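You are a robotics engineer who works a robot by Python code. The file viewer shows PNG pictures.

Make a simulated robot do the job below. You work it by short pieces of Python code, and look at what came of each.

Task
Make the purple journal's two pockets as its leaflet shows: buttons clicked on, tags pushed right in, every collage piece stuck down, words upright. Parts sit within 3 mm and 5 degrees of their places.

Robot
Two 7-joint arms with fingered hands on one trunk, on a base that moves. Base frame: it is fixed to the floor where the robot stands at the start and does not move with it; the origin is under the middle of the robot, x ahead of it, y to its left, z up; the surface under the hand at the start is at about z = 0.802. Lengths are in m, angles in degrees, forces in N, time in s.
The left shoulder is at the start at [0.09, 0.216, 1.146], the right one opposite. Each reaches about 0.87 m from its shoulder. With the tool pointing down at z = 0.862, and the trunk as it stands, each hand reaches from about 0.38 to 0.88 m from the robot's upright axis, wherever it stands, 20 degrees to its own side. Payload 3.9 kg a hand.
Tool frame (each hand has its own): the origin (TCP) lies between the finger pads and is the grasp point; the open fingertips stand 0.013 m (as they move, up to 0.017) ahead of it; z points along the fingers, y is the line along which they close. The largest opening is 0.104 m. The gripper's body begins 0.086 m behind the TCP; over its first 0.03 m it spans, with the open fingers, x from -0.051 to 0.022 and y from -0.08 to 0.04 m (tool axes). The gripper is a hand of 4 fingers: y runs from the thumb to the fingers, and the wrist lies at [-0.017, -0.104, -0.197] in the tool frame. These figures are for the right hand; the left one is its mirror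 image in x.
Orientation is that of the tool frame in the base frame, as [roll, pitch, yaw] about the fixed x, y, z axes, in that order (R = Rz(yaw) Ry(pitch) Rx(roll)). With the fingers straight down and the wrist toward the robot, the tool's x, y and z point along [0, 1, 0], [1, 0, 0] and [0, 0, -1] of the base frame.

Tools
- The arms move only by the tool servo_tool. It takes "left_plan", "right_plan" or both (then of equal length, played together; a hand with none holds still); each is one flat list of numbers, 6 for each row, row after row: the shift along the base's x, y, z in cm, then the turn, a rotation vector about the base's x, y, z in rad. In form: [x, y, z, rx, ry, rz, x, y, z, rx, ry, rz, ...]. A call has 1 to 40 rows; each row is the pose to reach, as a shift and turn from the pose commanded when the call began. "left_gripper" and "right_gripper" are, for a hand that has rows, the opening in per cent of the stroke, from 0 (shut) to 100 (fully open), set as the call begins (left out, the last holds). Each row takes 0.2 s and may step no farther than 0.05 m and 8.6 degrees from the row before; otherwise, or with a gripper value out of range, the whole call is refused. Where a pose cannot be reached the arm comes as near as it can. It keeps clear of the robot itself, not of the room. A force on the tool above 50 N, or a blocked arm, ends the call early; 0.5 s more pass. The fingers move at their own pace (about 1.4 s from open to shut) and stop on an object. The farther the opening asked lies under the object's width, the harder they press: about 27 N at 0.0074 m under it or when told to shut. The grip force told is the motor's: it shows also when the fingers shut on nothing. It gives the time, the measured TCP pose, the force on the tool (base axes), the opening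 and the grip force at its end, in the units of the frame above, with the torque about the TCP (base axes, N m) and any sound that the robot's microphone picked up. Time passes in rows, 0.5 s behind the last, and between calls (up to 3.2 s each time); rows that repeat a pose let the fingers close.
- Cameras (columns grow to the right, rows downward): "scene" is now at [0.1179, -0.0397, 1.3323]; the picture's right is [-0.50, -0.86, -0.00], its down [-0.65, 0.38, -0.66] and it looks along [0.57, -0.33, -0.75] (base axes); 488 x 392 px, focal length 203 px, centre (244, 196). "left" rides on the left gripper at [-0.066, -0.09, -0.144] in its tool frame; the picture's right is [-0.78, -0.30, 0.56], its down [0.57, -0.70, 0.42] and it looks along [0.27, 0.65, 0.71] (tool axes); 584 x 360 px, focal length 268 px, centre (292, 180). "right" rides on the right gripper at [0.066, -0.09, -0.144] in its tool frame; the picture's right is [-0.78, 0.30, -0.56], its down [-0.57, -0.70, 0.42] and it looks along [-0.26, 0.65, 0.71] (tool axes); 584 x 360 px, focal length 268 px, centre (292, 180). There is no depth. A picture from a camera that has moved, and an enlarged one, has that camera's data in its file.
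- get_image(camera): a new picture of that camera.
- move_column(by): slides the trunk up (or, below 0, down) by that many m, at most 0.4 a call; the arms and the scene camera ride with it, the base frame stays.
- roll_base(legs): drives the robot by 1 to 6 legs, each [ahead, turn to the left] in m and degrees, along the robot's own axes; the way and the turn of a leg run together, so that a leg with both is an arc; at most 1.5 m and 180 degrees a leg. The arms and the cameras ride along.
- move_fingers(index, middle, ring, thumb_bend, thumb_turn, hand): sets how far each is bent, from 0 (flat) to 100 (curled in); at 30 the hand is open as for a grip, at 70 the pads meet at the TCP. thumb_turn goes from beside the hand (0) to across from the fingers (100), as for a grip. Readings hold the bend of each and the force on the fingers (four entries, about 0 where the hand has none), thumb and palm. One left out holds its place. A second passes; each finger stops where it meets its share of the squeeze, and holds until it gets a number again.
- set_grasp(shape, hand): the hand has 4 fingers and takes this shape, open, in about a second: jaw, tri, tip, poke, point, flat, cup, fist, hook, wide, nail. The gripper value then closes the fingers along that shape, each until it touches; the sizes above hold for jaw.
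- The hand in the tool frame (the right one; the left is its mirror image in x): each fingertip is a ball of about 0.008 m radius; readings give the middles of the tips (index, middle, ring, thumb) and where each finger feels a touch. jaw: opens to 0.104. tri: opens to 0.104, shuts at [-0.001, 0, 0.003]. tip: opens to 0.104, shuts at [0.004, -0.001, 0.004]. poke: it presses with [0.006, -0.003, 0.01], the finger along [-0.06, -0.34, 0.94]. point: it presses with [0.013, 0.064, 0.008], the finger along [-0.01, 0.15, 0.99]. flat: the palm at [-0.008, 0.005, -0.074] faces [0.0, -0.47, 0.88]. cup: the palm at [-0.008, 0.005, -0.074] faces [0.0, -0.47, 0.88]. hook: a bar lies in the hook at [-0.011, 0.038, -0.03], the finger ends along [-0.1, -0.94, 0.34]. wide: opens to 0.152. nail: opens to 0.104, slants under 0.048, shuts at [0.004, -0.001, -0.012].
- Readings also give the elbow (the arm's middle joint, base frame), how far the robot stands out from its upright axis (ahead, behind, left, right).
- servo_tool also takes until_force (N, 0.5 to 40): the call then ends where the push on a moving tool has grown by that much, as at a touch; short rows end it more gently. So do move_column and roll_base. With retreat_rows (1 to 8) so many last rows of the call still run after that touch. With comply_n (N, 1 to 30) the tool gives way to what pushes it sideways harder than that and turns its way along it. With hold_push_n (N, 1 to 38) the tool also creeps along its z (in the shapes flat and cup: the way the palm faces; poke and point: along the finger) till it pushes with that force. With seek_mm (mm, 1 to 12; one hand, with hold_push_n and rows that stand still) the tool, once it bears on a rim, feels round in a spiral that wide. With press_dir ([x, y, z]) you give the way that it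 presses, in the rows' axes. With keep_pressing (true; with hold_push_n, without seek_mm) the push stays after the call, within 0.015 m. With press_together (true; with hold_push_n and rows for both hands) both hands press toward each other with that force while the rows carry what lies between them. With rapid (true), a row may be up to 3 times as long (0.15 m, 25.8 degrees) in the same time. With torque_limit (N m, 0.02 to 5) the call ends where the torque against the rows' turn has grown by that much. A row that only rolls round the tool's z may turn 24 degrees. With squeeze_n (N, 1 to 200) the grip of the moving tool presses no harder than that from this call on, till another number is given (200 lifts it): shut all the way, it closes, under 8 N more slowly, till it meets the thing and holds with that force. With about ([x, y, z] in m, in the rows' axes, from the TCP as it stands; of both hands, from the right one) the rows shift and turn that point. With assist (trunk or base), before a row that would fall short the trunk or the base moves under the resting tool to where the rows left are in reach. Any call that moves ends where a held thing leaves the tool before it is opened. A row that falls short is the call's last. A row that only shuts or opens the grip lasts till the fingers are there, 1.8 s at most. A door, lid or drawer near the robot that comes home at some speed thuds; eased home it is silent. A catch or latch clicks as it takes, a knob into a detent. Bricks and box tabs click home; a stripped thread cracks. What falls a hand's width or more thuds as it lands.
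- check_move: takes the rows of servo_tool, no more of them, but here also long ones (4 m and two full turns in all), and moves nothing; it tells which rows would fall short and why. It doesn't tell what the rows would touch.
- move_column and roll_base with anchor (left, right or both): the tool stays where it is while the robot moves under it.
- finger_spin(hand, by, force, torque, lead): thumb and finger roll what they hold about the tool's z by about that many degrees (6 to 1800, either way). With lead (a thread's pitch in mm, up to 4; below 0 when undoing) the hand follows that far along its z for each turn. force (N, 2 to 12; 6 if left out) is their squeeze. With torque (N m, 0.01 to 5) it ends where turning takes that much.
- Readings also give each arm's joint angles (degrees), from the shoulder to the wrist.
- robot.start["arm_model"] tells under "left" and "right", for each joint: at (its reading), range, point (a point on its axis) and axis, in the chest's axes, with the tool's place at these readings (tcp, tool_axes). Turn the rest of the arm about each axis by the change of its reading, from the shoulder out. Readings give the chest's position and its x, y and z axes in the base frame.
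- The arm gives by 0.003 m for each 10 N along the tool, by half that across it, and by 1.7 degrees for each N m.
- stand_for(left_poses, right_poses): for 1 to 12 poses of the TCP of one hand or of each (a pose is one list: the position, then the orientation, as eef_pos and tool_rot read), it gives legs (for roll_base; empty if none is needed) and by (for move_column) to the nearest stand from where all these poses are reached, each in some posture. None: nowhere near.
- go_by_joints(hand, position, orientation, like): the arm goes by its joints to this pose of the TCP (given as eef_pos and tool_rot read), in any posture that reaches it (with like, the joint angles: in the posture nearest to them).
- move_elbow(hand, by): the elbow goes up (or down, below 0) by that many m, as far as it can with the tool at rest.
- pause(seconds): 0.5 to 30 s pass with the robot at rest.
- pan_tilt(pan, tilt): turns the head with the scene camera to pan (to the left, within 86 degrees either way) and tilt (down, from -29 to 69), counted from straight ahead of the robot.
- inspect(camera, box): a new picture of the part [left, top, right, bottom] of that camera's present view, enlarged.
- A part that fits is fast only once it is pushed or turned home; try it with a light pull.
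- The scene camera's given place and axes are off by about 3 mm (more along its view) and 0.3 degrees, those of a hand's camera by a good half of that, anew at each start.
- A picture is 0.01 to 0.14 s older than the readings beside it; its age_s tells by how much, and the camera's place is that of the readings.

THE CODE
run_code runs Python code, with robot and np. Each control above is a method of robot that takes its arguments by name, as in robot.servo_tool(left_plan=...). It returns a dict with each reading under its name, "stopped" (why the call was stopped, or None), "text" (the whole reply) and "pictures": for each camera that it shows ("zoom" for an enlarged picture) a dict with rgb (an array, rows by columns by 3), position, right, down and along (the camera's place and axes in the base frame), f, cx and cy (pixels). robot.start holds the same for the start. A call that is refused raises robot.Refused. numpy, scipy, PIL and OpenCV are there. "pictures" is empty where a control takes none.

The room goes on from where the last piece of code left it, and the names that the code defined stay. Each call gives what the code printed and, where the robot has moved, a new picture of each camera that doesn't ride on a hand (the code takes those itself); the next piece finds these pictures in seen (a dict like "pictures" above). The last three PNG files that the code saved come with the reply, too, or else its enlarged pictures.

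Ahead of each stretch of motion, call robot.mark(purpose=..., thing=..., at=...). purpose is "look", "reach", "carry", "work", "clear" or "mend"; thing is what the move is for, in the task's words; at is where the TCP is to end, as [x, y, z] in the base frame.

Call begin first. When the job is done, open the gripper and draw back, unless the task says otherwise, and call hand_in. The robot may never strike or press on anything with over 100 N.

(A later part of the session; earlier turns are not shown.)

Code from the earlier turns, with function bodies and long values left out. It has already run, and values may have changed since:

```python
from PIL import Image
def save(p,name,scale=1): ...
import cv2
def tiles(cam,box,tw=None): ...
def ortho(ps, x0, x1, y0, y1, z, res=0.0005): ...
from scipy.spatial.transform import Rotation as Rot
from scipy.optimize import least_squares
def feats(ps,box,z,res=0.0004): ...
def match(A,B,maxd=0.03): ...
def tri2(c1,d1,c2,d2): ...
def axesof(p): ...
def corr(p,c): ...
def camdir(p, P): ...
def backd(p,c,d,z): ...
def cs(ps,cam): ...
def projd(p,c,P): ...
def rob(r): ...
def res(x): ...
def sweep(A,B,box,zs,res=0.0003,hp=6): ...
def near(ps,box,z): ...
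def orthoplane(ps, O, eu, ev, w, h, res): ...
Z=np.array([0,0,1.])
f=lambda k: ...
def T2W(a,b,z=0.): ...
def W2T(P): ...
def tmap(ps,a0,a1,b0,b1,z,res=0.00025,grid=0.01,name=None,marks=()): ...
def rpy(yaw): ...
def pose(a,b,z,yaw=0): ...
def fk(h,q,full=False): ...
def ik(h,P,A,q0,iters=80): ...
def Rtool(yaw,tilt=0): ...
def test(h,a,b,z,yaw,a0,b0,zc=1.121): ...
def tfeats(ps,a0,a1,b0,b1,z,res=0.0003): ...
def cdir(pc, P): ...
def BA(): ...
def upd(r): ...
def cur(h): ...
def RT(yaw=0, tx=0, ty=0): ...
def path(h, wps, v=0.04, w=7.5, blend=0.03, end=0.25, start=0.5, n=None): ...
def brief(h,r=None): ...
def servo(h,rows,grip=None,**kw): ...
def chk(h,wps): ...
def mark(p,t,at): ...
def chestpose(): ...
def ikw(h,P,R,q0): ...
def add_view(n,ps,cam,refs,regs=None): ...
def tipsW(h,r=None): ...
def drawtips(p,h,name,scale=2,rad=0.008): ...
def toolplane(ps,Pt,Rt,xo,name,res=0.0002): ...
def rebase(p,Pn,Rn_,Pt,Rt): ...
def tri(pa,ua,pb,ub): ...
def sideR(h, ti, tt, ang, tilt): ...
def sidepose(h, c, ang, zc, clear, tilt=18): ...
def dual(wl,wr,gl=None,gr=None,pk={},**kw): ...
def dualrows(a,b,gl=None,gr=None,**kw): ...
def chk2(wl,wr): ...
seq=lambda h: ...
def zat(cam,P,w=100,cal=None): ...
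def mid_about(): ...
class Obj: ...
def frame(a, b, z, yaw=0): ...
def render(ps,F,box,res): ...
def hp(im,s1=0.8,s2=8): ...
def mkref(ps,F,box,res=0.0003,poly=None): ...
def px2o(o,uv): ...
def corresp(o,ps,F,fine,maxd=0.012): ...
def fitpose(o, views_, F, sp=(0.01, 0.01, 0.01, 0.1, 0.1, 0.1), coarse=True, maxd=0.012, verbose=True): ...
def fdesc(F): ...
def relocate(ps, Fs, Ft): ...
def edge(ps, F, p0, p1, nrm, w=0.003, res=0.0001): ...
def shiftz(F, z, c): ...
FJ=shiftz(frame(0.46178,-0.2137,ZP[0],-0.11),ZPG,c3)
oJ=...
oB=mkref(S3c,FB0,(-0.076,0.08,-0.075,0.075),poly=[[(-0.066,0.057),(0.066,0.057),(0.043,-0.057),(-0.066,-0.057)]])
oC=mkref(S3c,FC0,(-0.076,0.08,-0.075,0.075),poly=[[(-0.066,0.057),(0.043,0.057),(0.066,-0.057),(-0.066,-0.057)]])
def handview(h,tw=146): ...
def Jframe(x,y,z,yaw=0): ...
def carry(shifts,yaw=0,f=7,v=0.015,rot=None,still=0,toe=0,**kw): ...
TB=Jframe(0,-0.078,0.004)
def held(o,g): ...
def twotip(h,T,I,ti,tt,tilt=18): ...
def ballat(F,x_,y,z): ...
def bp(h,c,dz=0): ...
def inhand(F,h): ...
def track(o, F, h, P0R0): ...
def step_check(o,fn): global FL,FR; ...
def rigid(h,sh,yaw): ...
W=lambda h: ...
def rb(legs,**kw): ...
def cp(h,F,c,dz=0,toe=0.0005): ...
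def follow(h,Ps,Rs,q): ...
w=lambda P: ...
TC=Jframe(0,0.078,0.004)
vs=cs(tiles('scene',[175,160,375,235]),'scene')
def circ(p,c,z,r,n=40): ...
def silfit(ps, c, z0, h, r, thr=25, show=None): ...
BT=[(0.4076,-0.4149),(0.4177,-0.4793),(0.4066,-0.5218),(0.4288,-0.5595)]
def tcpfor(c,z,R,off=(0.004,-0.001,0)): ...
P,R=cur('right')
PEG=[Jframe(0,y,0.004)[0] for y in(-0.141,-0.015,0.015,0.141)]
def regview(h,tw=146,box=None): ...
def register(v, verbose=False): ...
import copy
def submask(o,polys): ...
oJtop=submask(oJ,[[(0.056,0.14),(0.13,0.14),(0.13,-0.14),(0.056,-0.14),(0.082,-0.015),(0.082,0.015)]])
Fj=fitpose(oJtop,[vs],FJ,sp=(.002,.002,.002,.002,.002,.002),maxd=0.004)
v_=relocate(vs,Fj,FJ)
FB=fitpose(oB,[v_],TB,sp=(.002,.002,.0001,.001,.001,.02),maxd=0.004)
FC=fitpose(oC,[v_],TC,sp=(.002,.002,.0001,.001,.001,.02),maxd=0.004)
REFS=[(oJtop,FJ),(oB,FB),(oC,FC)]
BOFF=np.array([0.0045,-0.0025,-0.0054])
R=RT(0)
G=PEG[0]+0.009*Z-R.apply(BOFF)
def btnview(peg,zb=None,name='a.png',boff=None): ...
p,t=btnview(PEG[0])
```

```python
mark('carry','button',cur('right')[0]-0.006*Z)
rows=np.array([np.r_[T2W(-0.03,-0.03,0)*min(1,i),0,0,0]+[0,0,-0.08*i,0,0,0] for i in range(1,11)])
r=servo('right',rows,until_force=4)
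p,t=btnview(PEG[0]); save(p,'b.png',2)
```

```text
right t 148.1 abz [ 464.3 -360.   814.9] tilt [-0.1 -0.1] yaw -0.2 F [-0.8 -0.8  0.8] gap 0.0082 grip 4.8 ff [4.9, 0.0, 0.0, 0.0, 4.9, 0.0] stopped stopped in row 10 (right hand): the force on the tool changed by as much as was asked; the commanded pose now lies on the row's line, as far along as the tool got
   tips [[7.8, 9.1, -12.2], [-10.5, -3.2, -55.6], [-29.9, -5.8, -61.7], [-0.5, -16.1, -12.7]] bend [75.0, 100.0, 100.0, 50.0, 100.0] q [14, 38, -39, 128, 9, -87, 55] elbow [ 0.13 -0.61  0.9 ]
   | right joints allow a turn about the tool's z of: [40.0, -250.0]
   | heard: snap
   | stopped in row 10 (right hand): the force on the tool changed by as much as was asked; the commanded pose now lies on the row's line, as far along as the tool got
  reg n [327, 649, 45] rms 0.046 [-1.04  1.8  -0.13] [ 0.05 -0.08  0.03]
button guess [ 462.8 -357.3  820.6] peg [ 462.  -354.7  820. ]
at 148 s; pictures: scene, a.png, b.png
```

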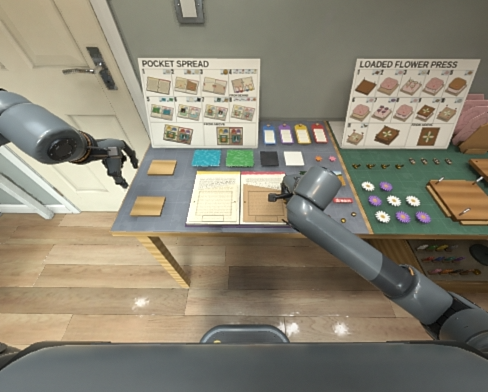

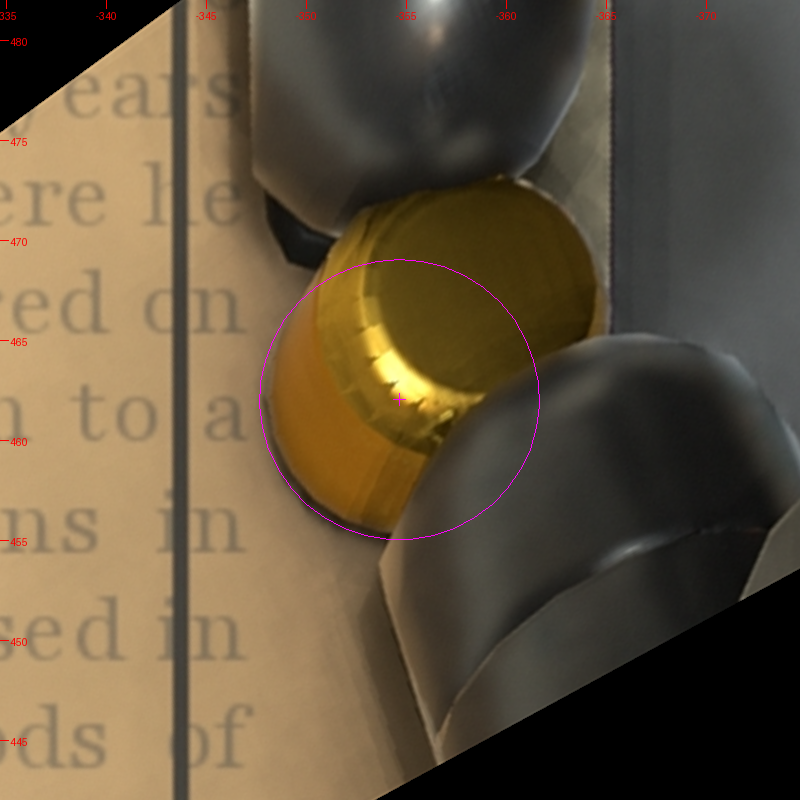

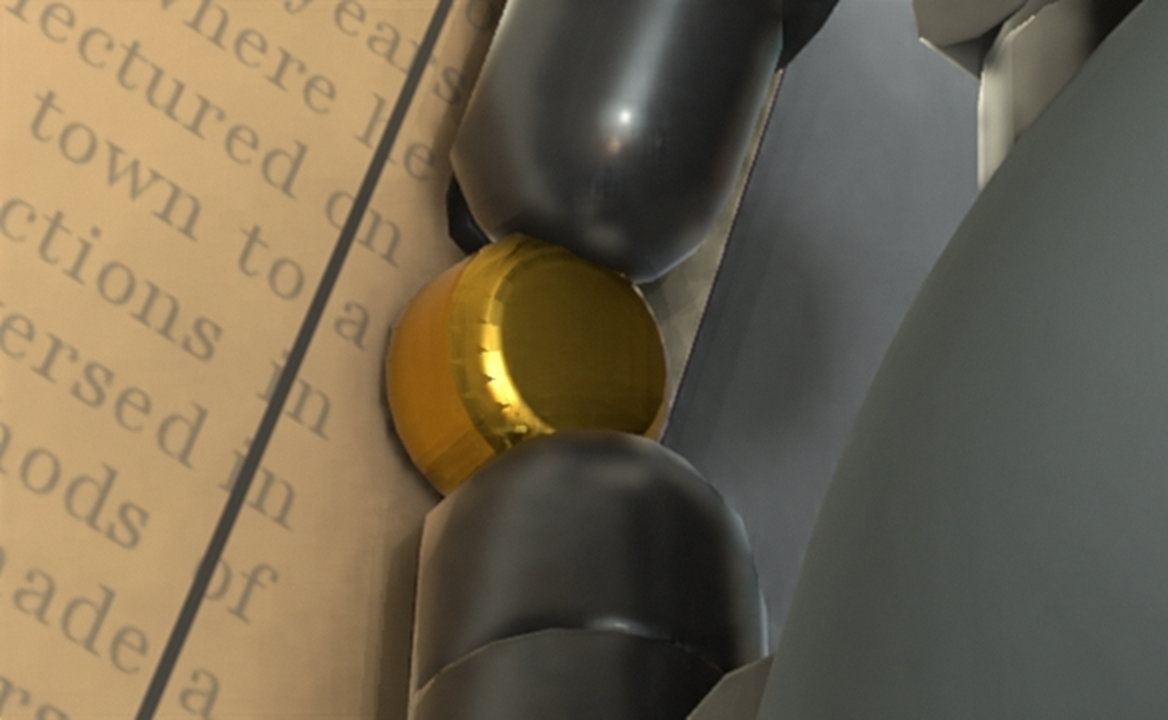

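```python
mark('work','button',cur('right')[0]+0.002*Z)
r=servo('right',np.array([[0,0,z,0,0,0] for z in(0.07,0.14,0.2,0.2,0.2)]),until_force=2.5); print(r.get('right_mean force'))
p,t=btnview(PEG[0]); save(p,'b.png',2)
```

```text
right t 149.7 abz [ 464.4 -358.8  817.2] tilt [-0.1 -0.1] yaw -0.2 F [-1.6  0.9 -0.6] gap 0.0078 grip 5.0 ff [3.6, 0.1, 0.0, 0.0, 4.6, 0.0] stopped stopped in row 5 (right hand): the force on the tool changed by as much as was asked; the commanded pose now lies on the row's line, as far along as the tool got
   tips [[7.8, 9.1, -12.2], [-10.5, -3.2, -55.6], [-29.9, -5.8, -61.7], [-0.5, -16.1, -12.7]] bend [75.0, 100.0, 100.0, 50.0, 100.0] q [14, 38, -39, 128, 9, -88, 55] elbow [ 0.13 -0.61  0.9 ]
   | right joints allow a turn about the tool's z of: [40.0, -250.0]
   | stopped in row 5 (right hand): the force on the tool changed by as much as was asked; the commanded pose now lies on the row's line, as far along as the tool got
[-1.9, -0.62, -0.58]
  reg n [331, 620, 47] rms 0.048 [-0.2  -0.16  0.11] [-0.03 -0.03  0.05]
button guess [ 462.  -354.1  822.4] peg [ 462.  -354.7  820. ]
at 150 s; pictures: scene, a.png, b.png
```

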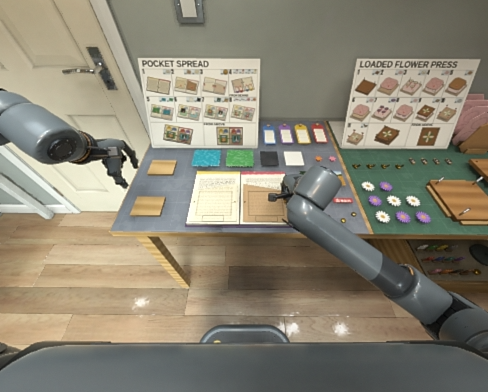

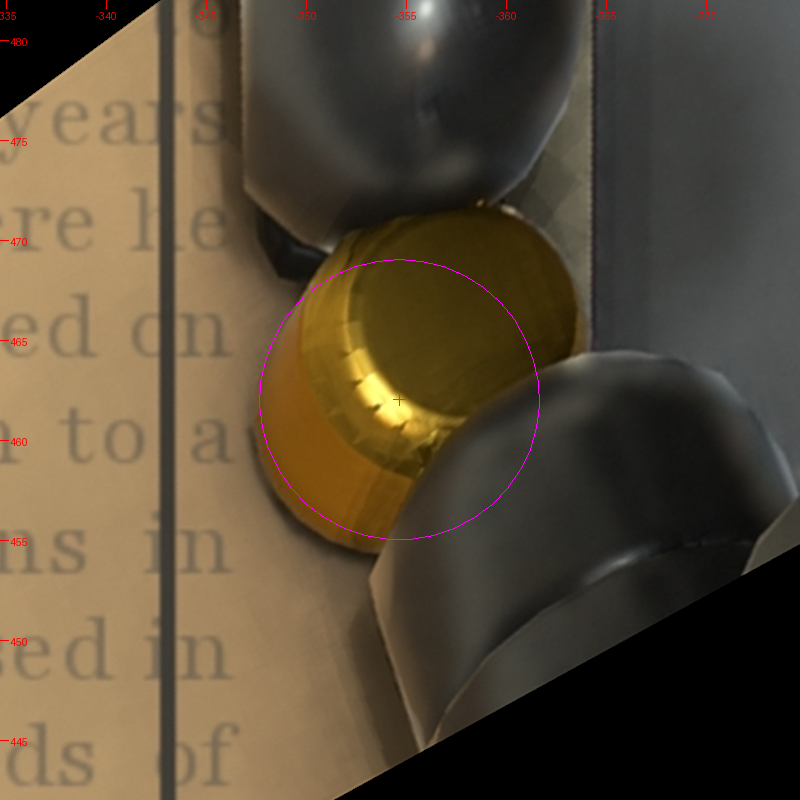

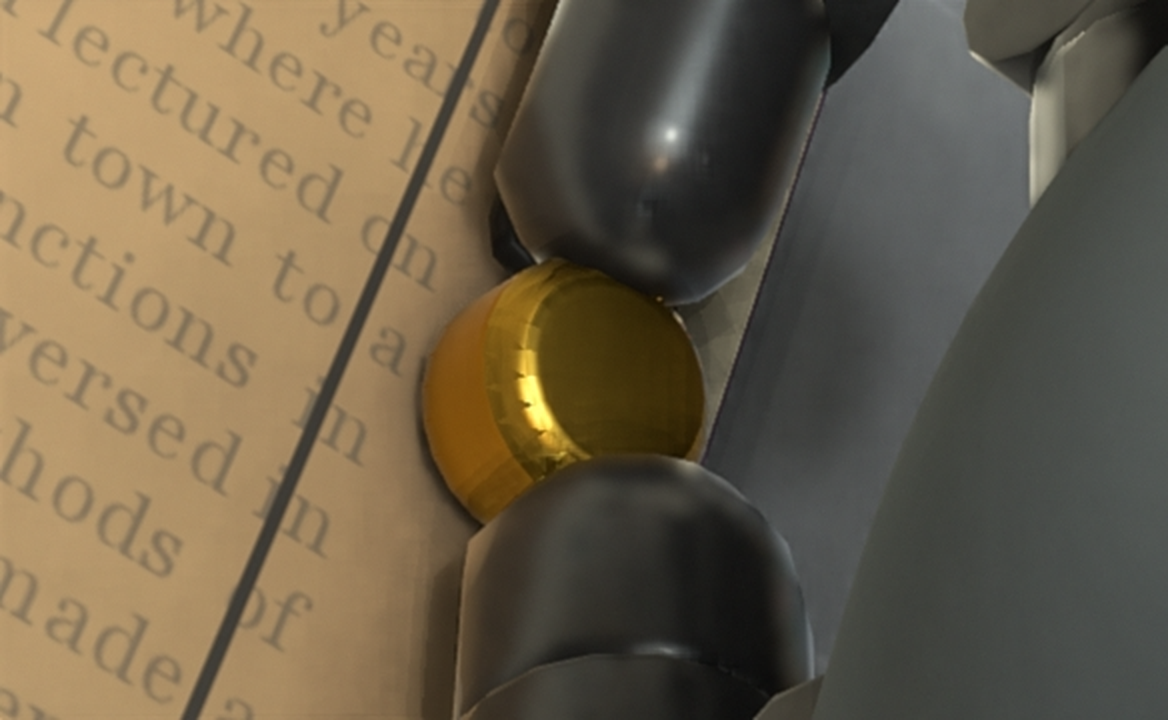

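```python
def release_nail(g=22):
    servo('right',np.array([[0,0,0.03,0,0,0]]*2),grip=g)
def pick_button(i):
    R=RT(0); P,_=cur('right'); c=np.array(BT[i]); G=tcpfor(c,0.81,R)
    mark('reach','button',tcpfor(c,0.798,R))
    servo('right',path('right',[(np.r_[P[:2],0.845],None),(np.r_[G[:2],0.845],R),(G,None)],v=0.03,blend=0.018,start=0.3,end=0.15),grip=24)
    o,im=silfit([zat('right',T2W(*c,0.806),98)],c,0.803,0.006,0.007,thr=12)
    Pn,Rn=cur('right'); mid=W2T(Pn+Rn.apply([0.0035,-0.001,0])); e=np.array(o[:2])-mid[:2]; print('seen',np.round(np.array(o)*1000,1),'off',np.round(e*1000,1))
    if abs(o[2]-0.0143)>0.001 or np.linalg.norm(e)>0.005: Image.fromarray(im).save('a.png'); return False
    n=int((Pn[2]-0.7935)/0.002)+1
    r=servo('right',np.array([np.r_[T2W(*e)*100*min(1,j/2)-0.2*j*Z,0,0,0] for j in range(1,n+1)]),until_force=2.5)
    if cur('right')[0][2]>0.8005: print('stopped high'); return False
    r=servo('right',np.zeros((3,6)),grip=0,squeeze_n=5,hold_push_n=3)
    return 0.005<r['right_finger_gap']<0.016
def carry_button(k):
    R=RT(0); P,_=cur('right'); G=PEG[k]+0.010*Z-R.apply(BOFF)
    mark('carry','button',G-0.009*Z)
    rows=path('right',[(np.r_[P[:2],0.838],None),(np.r_[G[:2],0.838],R),(G,None)],v=0.03,blend=0.012,start=0.15,end=0.1)
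    r=servo('right',rows)
    p,t=btnview(PEG[k]); save(p,'b.png',2); return p,t
mark('clear','button',cur('right')[0]+0.03*Z)
release_nail()
if pick_button(1): p,t=carry_button(1)
```

```text
right t 151.2 abz [ 464.7 -358.7  817.3] tilt [-0.1 -0.1] yaw -0.2 F [-0.4 -0.7 -0.1] gap 0.0226 grip 0.0 ff [0.0, 0.0, 0.0, 0.1, 0.0, 0.0] stopped None
   tips [[9.1, 18.2, -10.4], [-10.8, -4.3, -46.4], [-30.2, -7.3, -54.1], [0.4, -19.6, -12.8]] bend [72.0, 93.0, 95.0, 50.0, 100.0] q [14, 38, -39, 128, 9, -88, 55] elbow [ 0.13 -0.61  0.9 ]
   | right joints allow a turn about the tool's z of: [40.0, -250.0]
right t 153.2 abz [ 419.1 -483.7  809.2] tilt [-0.1 -0.1] yaw -0.2 F [-1.2 -0.2  0. ] gap 0.0236 grip 0.0 ff [0.0, 0.1, 0.1, 0.0, 0.1, 0.1] stopped None
   tips [[9.8, 19.7, -11.2], [-10.8, -4.3, -46.4], [-30.2, -7.3, -54.1], [0.4, -21.2, -12.8]] bend [71.0, 93.0, 95.0, 50.0, 100.0] q [-11, 49, -17, 138, 18, -75, 43] elbow [ 0.02 -0.67  0.93]
   | right joints allow a turn about the tool's z of: [80.0, -240.0]
seen [ 415.6 -480.7   16.7    0.7] off [-2.6 -0.5]
at 153 s; pictures: scene, a.png
```

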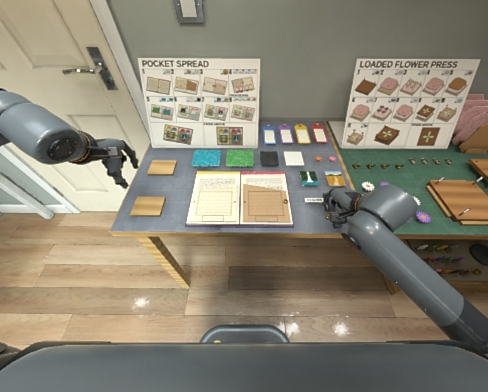

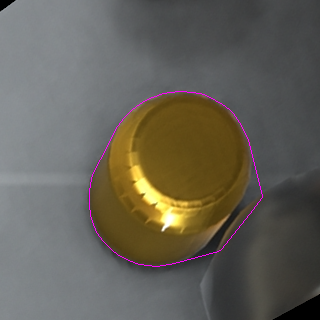

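```python
def silfit2(p,c,zc,thr=22):
    res=0.0001; F=frame(c[0],c[1],zc); im=render([p],F,(-0.016,0.016,-0.016,0.016),res); q=im.astype(int)
    m=((q[...,0]-q[...,2])>thr).astype(np.uint8); m=cv2.morphologyEx(m,cv2.MORPH_CLOSE,np.ones((5,5)))
    cn,_=cv2.findContours(m,cv2.RETR_EXTERNAL,cv2.CHAIN_APPROX_NONE); m[:]=0; cv2.drawContours(m,[max(cn,key=cv2.contourArea)],0,1,-1)
    m=cv2.morphologyEx(m,cv2.MORPH_OPEN,cv2.getStructuringElement(cv2.MORPH_ELLIPSE,(91,91)))
    cn,_=cv2.findContours(m,cv2.RETR_EXTERNAL,cv2.CHAIN_APPROX_NONE); cn=cv2.convexHull(max(cn,key=cv2.contourArea))
    _,(w,hh),_=cv2.minAreaRect(cn); M=cv2.moments(cn); cx,cy=M['m10']/M['m00'],M['m01']/M['m00']; cv2.polylines(im,[cn],True,(255,0,255),1)
    return np.array([c[0]+0.016-(cy+.5)*res,c[1]+0.016-(cx+.5)*res,min(w,hh)*res]),im
def reach_button(i):
    R=RT(0); P,_=cur('right'); c=np.array(BT[i]); G=tcpfor(c,0.812,R)
    mark('reach','button',tcpfor(c,0.798,R))
    servo('right',path('right',[(np.r_[P[:2],0.845],None),(np.r_[G[:2],0.845],R),(G,None)],v=0.03,blend=0.018,start=0.3,end=0.15),grip=24)
def grasp_button(i):
    c=np.array(BT[i]); o,im=silfit2(zat('right',T2W(*c,0.806),98),c,0.806); Image.fromarray(im).save('c.png')
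    Pn,Rn=cur('right'); mid=W2T(Pn+Rn.apply([0.0035,-0.001,0])); e=np.array(o[:2])-mid[:2]; print('seen',np.round(o*1000,1),'off',np.round(e*1000,1))
    if abs(o[2]-0.0142)>0.001 or np.linalg.norm(e)>0.005: return False
    n=int((Pn[2]-0.7935)/0.002)+1
    r=servo('right',np.array([np.r_[T2W(*e)*100*min(1,j/2)-0.2*j*Z,0,0,0] for j in range(1,n+1)]),until_force=2.5)
    if cur('right')[0][2]>0.8005: print('stopped high'); return False
    r=servo('right',np.zeros((3,6)),grip=0,squeeze_n=5,hold_push_n=3)
    return 0.005<r['right_finger_gap']<0.016
if grasp_button(1): p,t=carry_button(1)
```

```text
seen [ 415.8 -480.3   14.2] off [-2.3 -0.1]
right t 155.3 abz [ 416.2 -484.2  797. ] tilt [-0.1 -0.1] yaw -0.2 F [-1.1 -1.6  1.1] gap 0.025 grip 0.1 ff [0.0, 0.0, 0.0, 0.0, 0.7, 0.0] stopped stopped in row 8 (right hand): the force on the tool changed by as much as was asked; the commanded pose now lies on the row's line, as far along as the tool got
   tips [[9.9, 20.2, -11.9], [-10.8, -4.3, -46.4], [-30.2, -7.3, -54.1], [0.4, -21.2, -12.8]] bend [71.0, 93.0, 95.0, 50.0, 100.0] q [-12, 48, -18, 137, 16, -74, 43] elbow [ 0.01 -0.66  0.92]
   | right joints allow a turn about the tool's z of: [60.0, -240.0]
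   | stopped in row 8 (right hand): the force on the tool changed by as much as was asked; the commanded pose now lies on the row's line, as far along as the tool got
right t 157.2 abz [ 416.4 -483.8  796.5] tilt [-0.2  0.1] yaw -0.2 F [ 0.2 -0.5  3. ] gap 0.0089 grip 4.9 ff [6.0, 0.0, 0.0, 0.0, 5.1, 0.0] stopped None
   tips [[8.4, 9.6, -11.8], [-10.3, -4.0, -52.9], [-30.5, -5.1, -61.9], [0.1, -15.4, -13.8]] bend [75.0, 98.0, 100.0, 50.0, 100.0] q [-12, 48, -18, 137, 16, -73, 43] elbow [ 0.01 -0.66  0.92]
   | right joints allow a turn about the tool's z of: [80.0, -240.0]
right t 160.3 abz [ 465.6 -232.6  823.9] tilt [0.1 0.2] yaw 0.2 F [-1.   0.7 -0.1] gap 0.0084 grip 5.0 ff [4.4, 0.0, 0.0, 0.0, 4.2, 0.0] stopped None
   tips [[8.4, 9.6, -11.8], [-11.2, -3.3, -55.9], [-30.0, -5.1, -61.6], [0.4, -15.0, -13.1]] bend [75.0, 100.0, 100.0, 50.0, 100.0] q [27, 22, -52, 118, 3, -96, 63] elbow [ 0.2  -0.52  0.88]
   | right joints allow a turn about the tool's z of: [30.0, -250.0]
  reg n [323, 69, 781] rms 0.041 [-0.79 -0.21  0.31] [-0.08  0.06 -0.03]
button guess [ 463.9 -227.9  829. ] peg [ 462.3 -228.7  820. ]
at 160 s; pictures: scene, c.png, a.png, b.png
```

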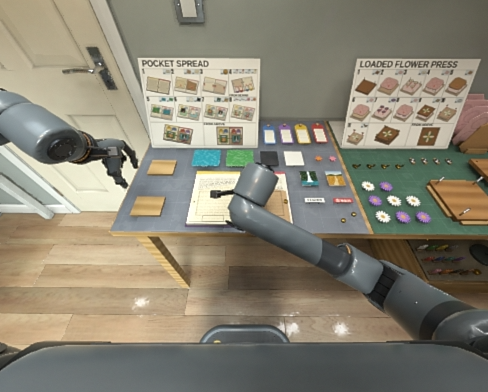

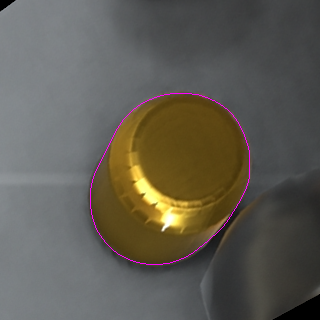

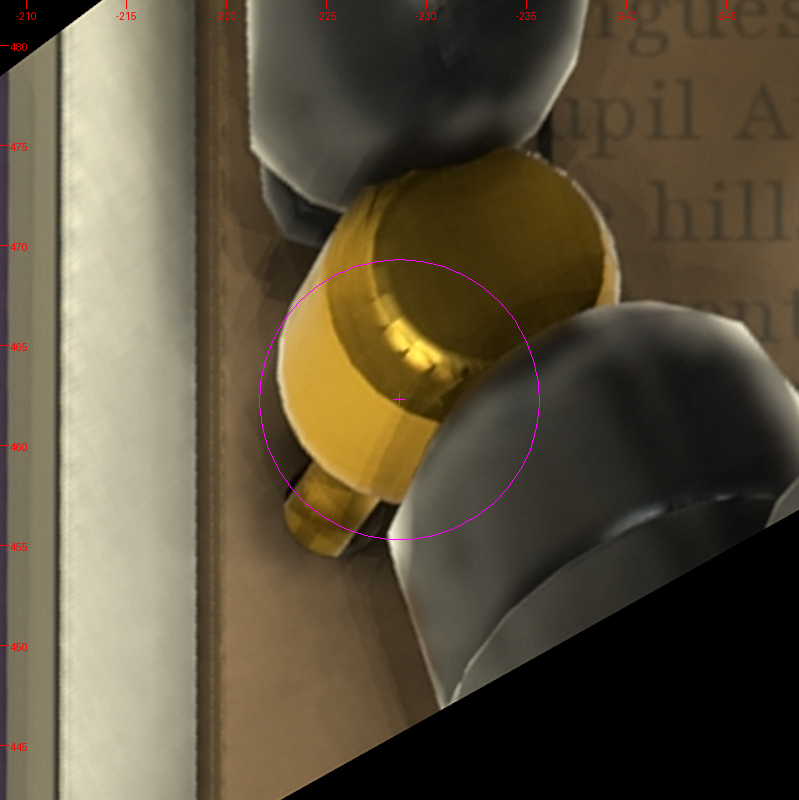

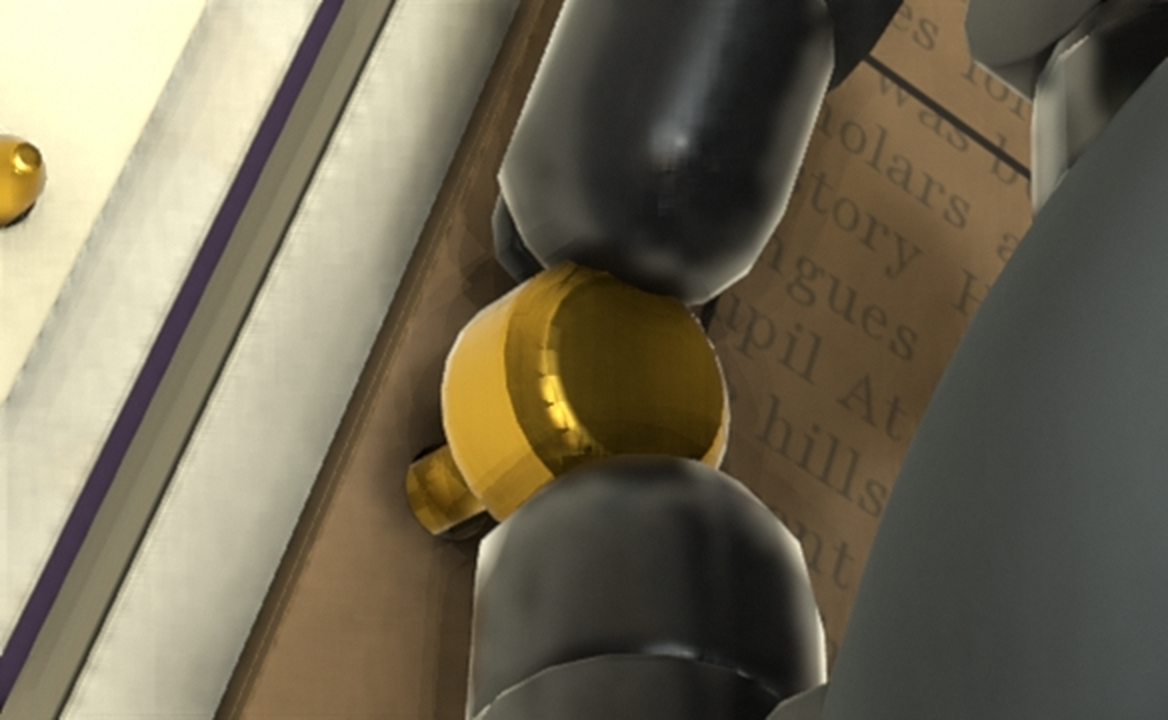

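```python
def press_button(k,e,t):
    # e: correction (mm, a and b); t: present guess of the button's bottom
    dz=t[2]-0.8265
    rows=[np.r_[T2W(*e)*0.1*0.7-dz*40*Z,0,0,0],np.r_[T2W(*e)*0.1-dz*100*Z,0,0,0]]
    rows+=[np.r_[T2W(*e)*0.1-(dz*100+0.09*i)*Z,0,0,0] for i in range(1,11)]
    mark('work','button',cur('right')[0]-(dz+0.006)*Z)
    r=servo('right',np.array(rows),until_force=5)
    p,t=btnview(PEG[k]); save(p,'b.png',2)
    return 'snap' in r['text'] or 'click' in r['text']
print(press_button(1,(-1.5,0.55),t))
```

```text
right t 162.8 abz [ 465.  -231.3  814.9] tilt [0.  0.3] yaw 0.2 F [ 0.9 -1.   3.7] gap 0.0091 grip 4.7 ff [8.2, 0.0, 0.0, 0.0, 7.1, 0.1] stopped None
   tips [[8.4, 9.6, -11.8], [-11.2, -3.3, -55.9], [-30.0, -5.1, -61.6], [0.4, -14.9, -14.8]] bend [75.0, 100.0, 100.0, 50.0, 100.0] q [26, 22, -53, 117, 2, -95, 63] elbow [ 0.19 -0.53  0.89]
   | right joints allow a turn about the tool's z of: [40.0, -250.0]
   | heard: snap
  reg n [324, 59, 782] rms 0.036 [-1.23  0.52 -0.09] [0.08 0.01 0.03]
button guess [ 463.7 -227.3  820.4] peg [ 462.3 -228.7  820. ]
True
at 163 s; pictures: scene, a.png, b.png
```

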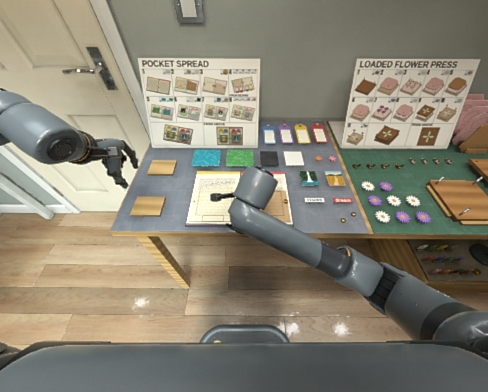

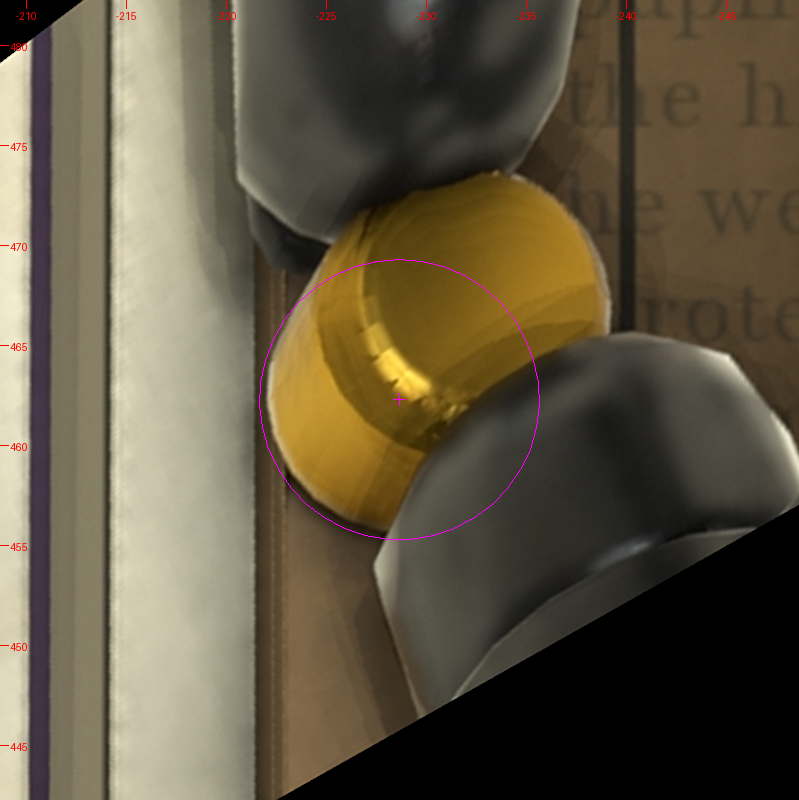

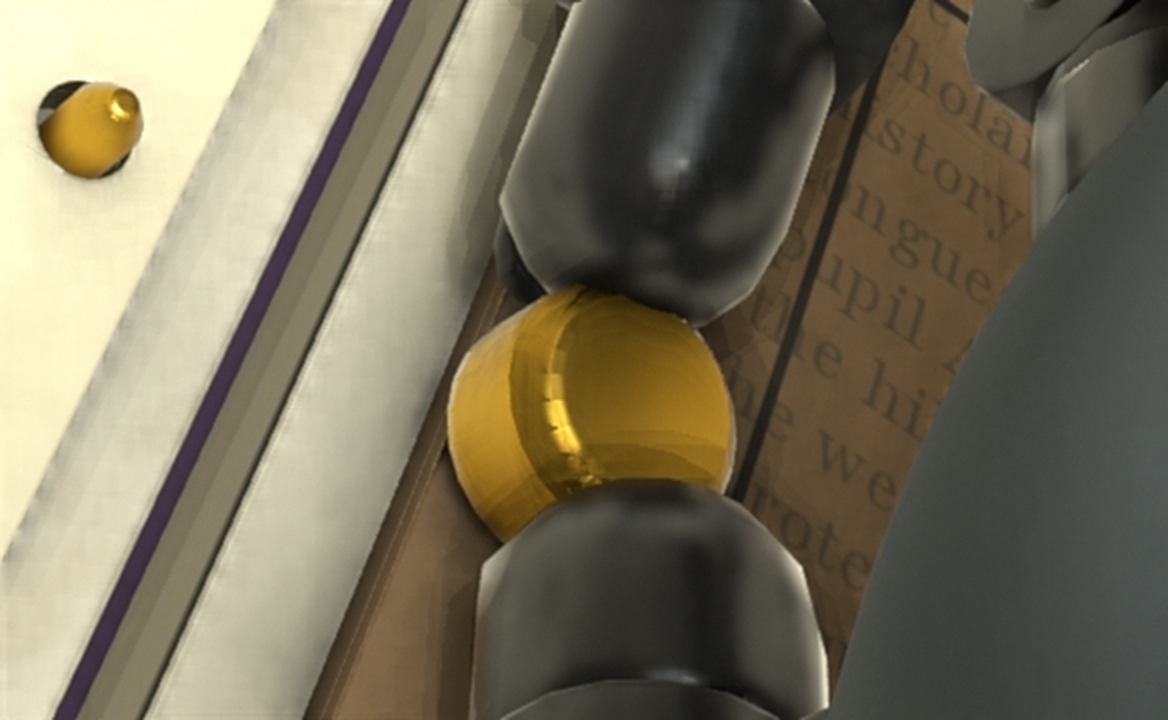

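```python
BOFF=np.array([0.0034,-0.0030,-0.0060])
def pull_release():
    r=servo('right',np.array([[0,0,z,0,0,0] for z in(0.12,0.24,0.3)]))
    mark('clear','button',cur('right')[0]+0.03*Z)
    release_nail()
pull_release()
reach_button(2)
if grasp_button(2): p,t=carry_button(2)
```

```text
right t 163.5 abz [ 465.  -231.4  815. ] tilt [0.1 0.3] yaw 0.2 F [0.2 0.1 2.3] gap 0.0087 grip 4.6 ff [6.4, 0.0, 0.0, 0.0, 6.3, 0.1] stopped None
   tips [[8.4, 9.6, -11.8], [-11.2, -3.3, -55.9], [-30.0, -5.1, -61.6], [0.4, -15.0, -13.6]] bend [75.0, 100.0, 100.0, 50.0, 100.0] q [26, 22, -53, 117, 2, -95, 63] elbow [ 0.19 -0.53  0.89]
   | right joints allow a turn about the tool's z of: [40.0, -250.0]
right t 165.1 abz [ 462.9 -230.7  815. ] tilt [0.  0.3] yaw 0.2 F [-0.2 -0.4  0.1] gap 0.0231 grip 0.1 ff [0.0, 0.0, 0.0, 0.0, 0.1, 0.0] stopped None
   tips [[9.2, 19.0, -11.8], [-10.4, -3.4, -45.3], [-31.0, -7.5, -54.5], [1.0, -19.3, -13.4]] bend [72.0, 93.0, 95.0, 50.0, 100.0] q [26, 22, -53, 117, 2, -95, 63] elbow [ 0.19 -0.53  0.89]
   | right joints allow a turn about the tool's z of: [40.0, -250.0]
right t 168.4 abz [ 407.7 -526.9  812.7] tilt [ 0.5 -0.1] yaw 0.4 F [ 1.4 -0.1 -1.7] gap 0.0243 grip 0.2 ff [0.0, 0.0, 0.0, 0.0, 0.0, 0.0] stopped None
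   tips [[9.0, 20.2, -11.7], [-10.4, -3.4, -45.3], [-31.0, -7.5, -54.5], [1.4, -20.5, -13.0]] bend [71.0, 93.0, 95.0, 50.0, 100.0] q [-18, 49, -7, 139, 24, -73, 36] elbow [-0.01 -0.67  0.93]
   | right joints allow a turn about the tool's z of: [60.0, -230.0]
seen [ 405.5 -523.8   14.2] off [-1.2 -0.4]
right t 170.9 abz [ 406.8 -527.4  797.9] tilt [ 0.4 -0. ] yaw 0.4 F [ 0.1 -0.1  1. ] gap 0.0249 grip 0.1 ff [0.8, 0.1, 0.1, 0.0, 0.2, 0.0] stopped stopped in row 10 (right hand): the force on the tool changed by as much as was asked; the commanded pose now lies on the row's line, as far along as the tool got
   tips [[9.0, 19.2, -12.4], [-10.4, -3.4, -45.3], [-31.0, -7.5, -54.5], [1.4, -20.5, -13.0]] bend [71.0, 93.0, 95.0, 50.0, 100.0] q [-18, 48, -8, 137, 22, -70, 35] elbow [-0.02 -0.67  0.93]
   | right joints allow a turn about the tool's z of: [90.0, -230.0]
   | stopped in row 10 (right hand): the force on the tool changed by as much as was asked; the commanded pose now lies on the row's line, as far along as the tool got
right t 172.8 abz [ 406.4 -527.8  796.9] tilt [ 0.4 -0. ] yaw 0.2 F [-0.6  0.4  2.4] gap 0.01 grip 5.1 ff [3.8, 0.1, 0.0, 0.0, 5.1, 0.1] stopped None
   tips [[7.9, 9.6, -13.1], [-10.9, -4.8, -52.8], [-30.5, -6.0, -60.1], [0.0, -14.9, -14.2]] bend [75.0, 98.0, 99.0, 50.0, 100.0] q [-18, 48, -8, 137, 22, -70, 35] elbow [-0.02 -0.67  0.93]
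   | right joints allow a turn about the tool's z of: [90.0, -230.0]
right t 176.2 abz [ 465.3 -202.9  823.4] tilt [-0.2 -0.3] yaw 0.1 F [ 0.  -0.2 -0.4] gap 0.007 grip 2.7 ff [3.1, 0.1, 0.1, 0.1, 3.3, 0.1] stopped None
   tips [[8.0, 9.3, -11.2], [-10.2, -3.0, -52.1], [-30.5, -6.0, -60.1], [0.7, -15.3, -12.9]] bend [75.0, 97.0, 99.0, 50.0, 100.0] q [29, 16, -54, 113, 0, -97, 63] elbow [ 0.2  -0.5   0.89]
   | right joints allow a turn about the tool's z of: [30.0, -250.0]
  reg n [316, 30, 842] rms 0.036 [-0.84  0.    0.18] [0.02 0.03 0.08]
button guess [ 463.1 -199.5  829.2] peg [ 462.3 -198.7  820. ]
at 176 s; pictures: scene, c.png, a.png, b.png
```

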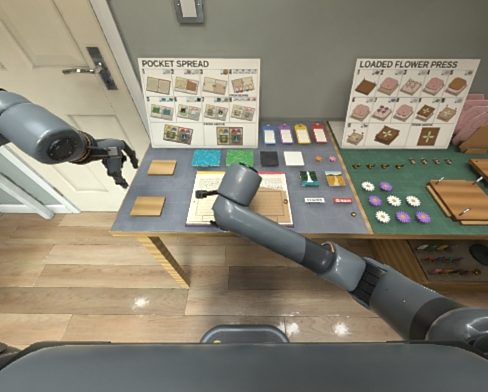

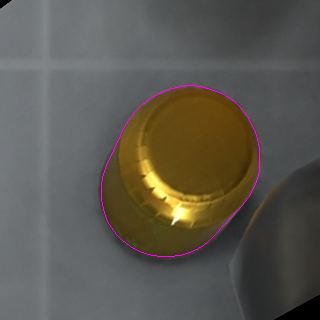

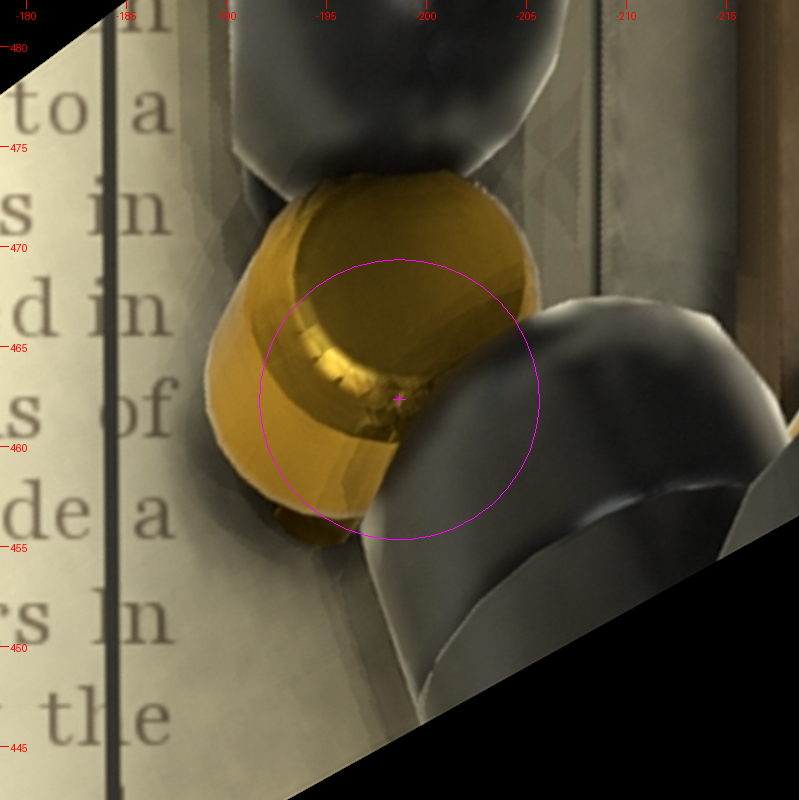

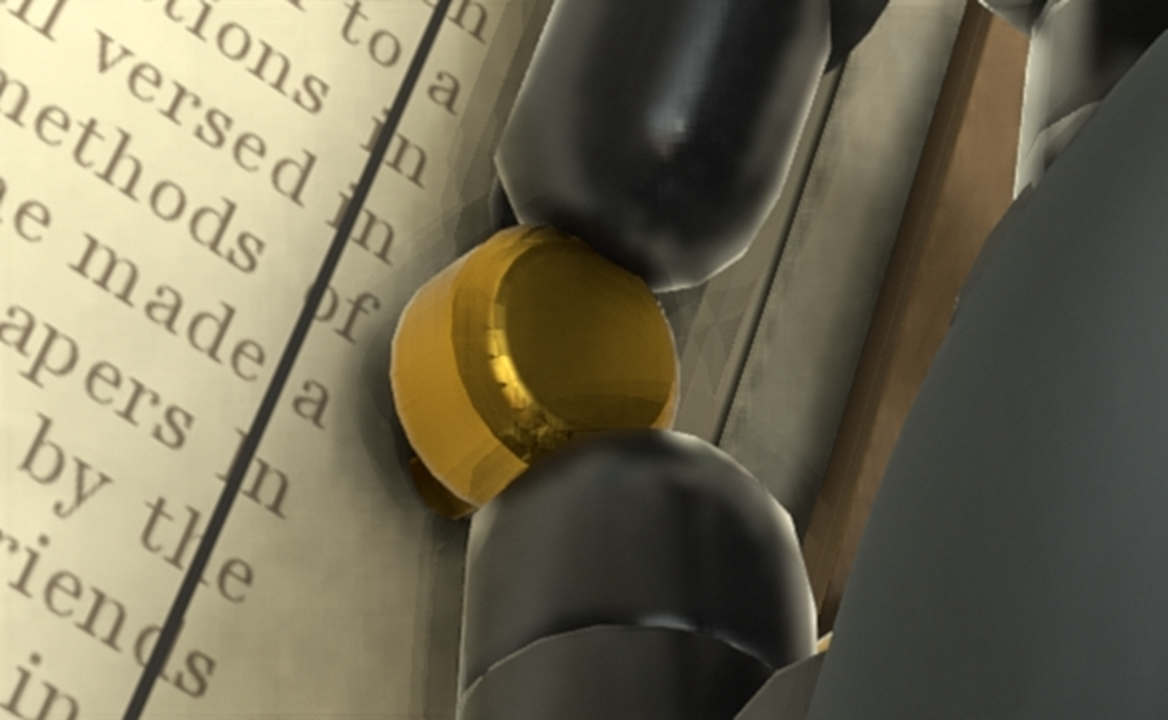

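```python
print(press_button(2,(-1.0,-2.7),t))
```

```text
right t 179.1 abz [ 465.2 -204.7  816. ] tilt [-0.1 -0.3] yaw -0.3 F [-0.7 -1.4  1.8] gap 0.0081 grip 4.8 ff [4.6, 0.0, 0.1, 0.0, 8.9, 0.1] stopped stopped in row 12 (right hand): the force on the tool changed by as much as was asked; the commanded pose now lies on the row's line, as far along as the tool got
   tips [[8.0, 9.3, -11.2], [-11.0, -3.0, -55.7], [-29.5, -5.5, -62.0], [0.7, -15.3, -12.9]] bend [75.0, 99.0, 100.0, 50.0, 100.0] q [29, 17, -55, 113, 0, -96, 65] elbow [ 0.2  -0.5   0.88]
   | right joints allow a turn about the tool's z of: [40.0, -250.0]
   | heard: snap
   | stopped in row 12 (right hand): the force on the tool changed by as much as was asked; the commanded pose now lies on the row's line, as far along as the tool got
  reg n [322, 21, 836] rms 0.033 [-1.52  0.14  1.3 ] [-0.06 -0.05 -0.02]
button guess [ 463.8 -201.4  820.7] peg [ 462.3 -198.7  820. ]
True
at 179 s; pictures: scene, a.png, b.png
```

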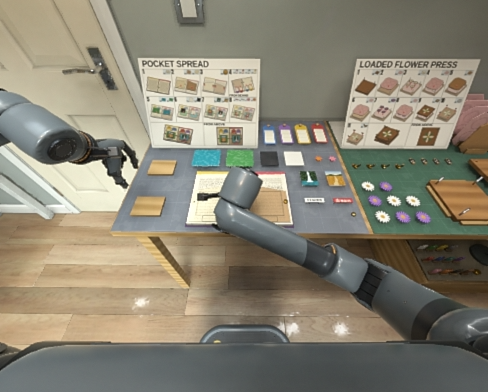

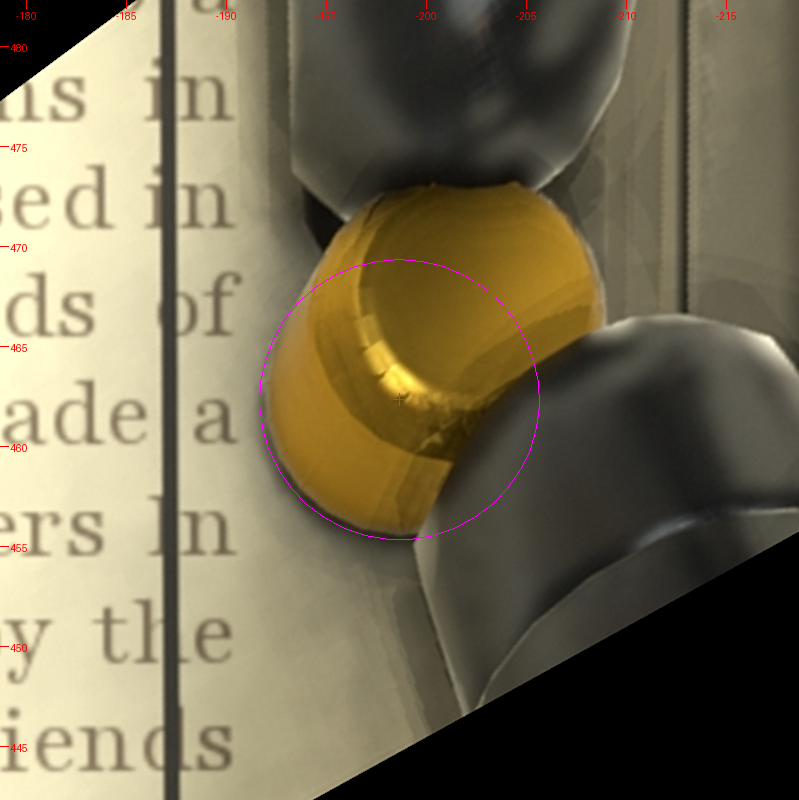

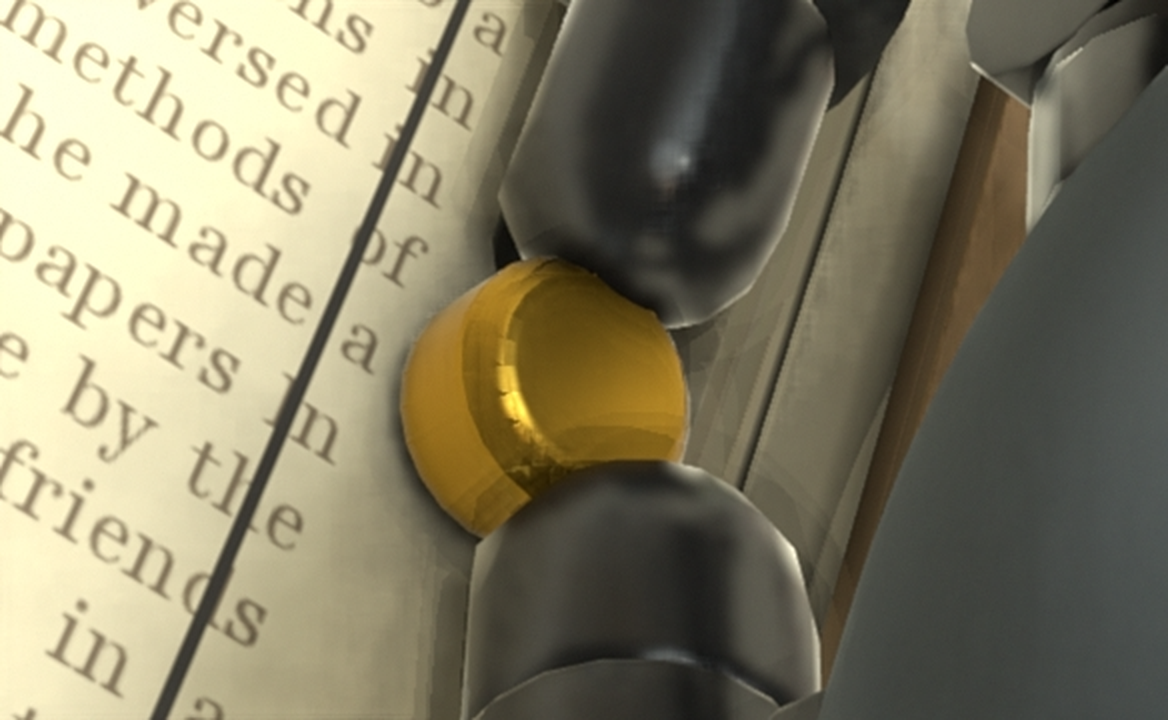

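```python
pull_release()
reach_button(3)
if grasp_button(3): p,t=carry_button(3)
```

```text
right t 179.8 abz [ 464.4 -204.6  816.9] tilt [ 0.  -0.4] yaw -0.3 F [-0.8 -0.9 -2.2] gap 0.0067 grip 3.3 ff [3.0, 0.1, 0.0, 0.1, 3.6, 0.1] stopped None
   tips [[8.0, 9.3, -11.2], [-11.5, -3.0, -52.6], [-30.3, -5.1, -60.0], [0.7, -15.3, -12.9]] bend [75.0, 98.0, 99.0, 50.0, 100.0] q [29, 17, -54, 113, 0, -97, 64] elbow [ 0.2  -0.5   0.88]
   | right joints allow a turn about the tool's z of: [30.0, -250.0]
right t 181.1 abz [ 467.  -202.9  819.1] tilt [-0.1 -0.4] yaw -0.3 F [-0.3 -0.2  0.3] gap 0.0231 grip 0.0 ff [0.1, 0.1, 0.0, 0.0, 0.1, 0.0] stopped None
   tips [[9.4, 18.6, -12.4], [-10.8, -2.4, -46.0], [-29.5, -7.0, -54.9], [-0.3, -20.4, -13.6]] bend [72.0, 93.0, 96.0, 50.0, 100.0] q [29, 17, -54, 113, 0, -97, 64] elbow [ 0.2  -0.5   0.88]
   | right joints allow a turn about the tool's z of: [30.0, -250.0]
right t 184.7 abz [ 427.9 -566.   809.8] tilt [-0.2 -0.1] yaw 0.1 F [-0.4 -0.3  0.8] gap 0.0238 grip 0.0 ff [0.0, 0.1, 0.0, 0.1, 0.0, 0.1] stopped None
   tips [[8.5, 18.9, -12.3], [-11.2, -3.1, -46.3], [-29.6, -7.1, -53.6], [0.5, -20.5, -12.9]] bend [71.0, 93.0, 95.0, 50.0, 100.0] q [-17, 48, -1, 133, 30, -70, 29] elbow [-0.01 -0.67  0.93]
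   | right joints allow a turn about the tool's z of: [70.0, -220.0]
seen [ 428.4 -560.2   14.3] off [1.4 2.3]
right t 186.3 abz [ 431.  -561.8  805.9] tilt [-0.3 -0.1] yaw 0.1 F [-0.5  0.2  1.1] gap 0.0238 grip 0.0 ff [0.7, 0.0, 0.0, 0.1, 0.0, 0.0] stopped stopped in row 5 (right hand): the force on the tool changed by as much as was asked; the commanded pose now lies on the row's line, as far along as the tool got
   tips [[8.5, 18.9, -12.3], [-11.2, -3.1, -46.3], [-29.6, -7.1, -53.6], [0.5, -20.5, -12.9]] bend [72.0, 93.0, 95.0, 50.0, 100.0] q [-16, 48, -2, 133, 29, -70, 29] elbow [-0.01 -0.67  0.93]
   | right joints allow a turn about the tool's z of: [70.0, -220.0]
   | stopped in row 5 (right hand): the force on the tool changed by as much as was asked; the commanded pose now lies on the row's line, as far along as the tool got
stopped high
at 186 s; pictures: scene, c.png
```

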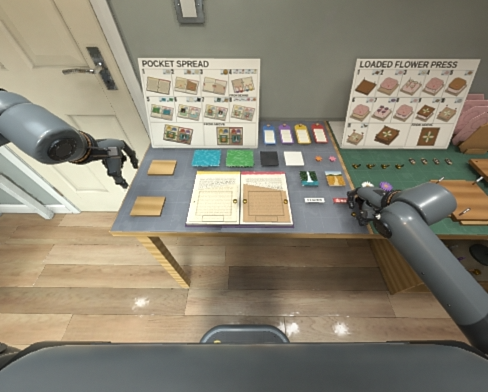

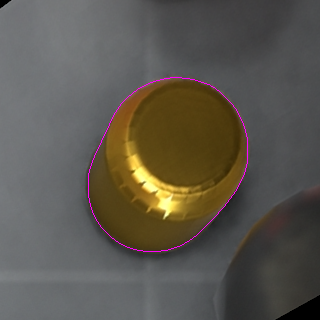

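```python
drawtips(zat('right',cur('right')[0]+T2W(0.03,0,0),200),'right','a.png')
drawtips(zat('scene',cur('right')[0]+T2W(0.03,0.01,0),82),'right','b.png')
```

```text
at 186 s; pictures: a.png, b.png
```

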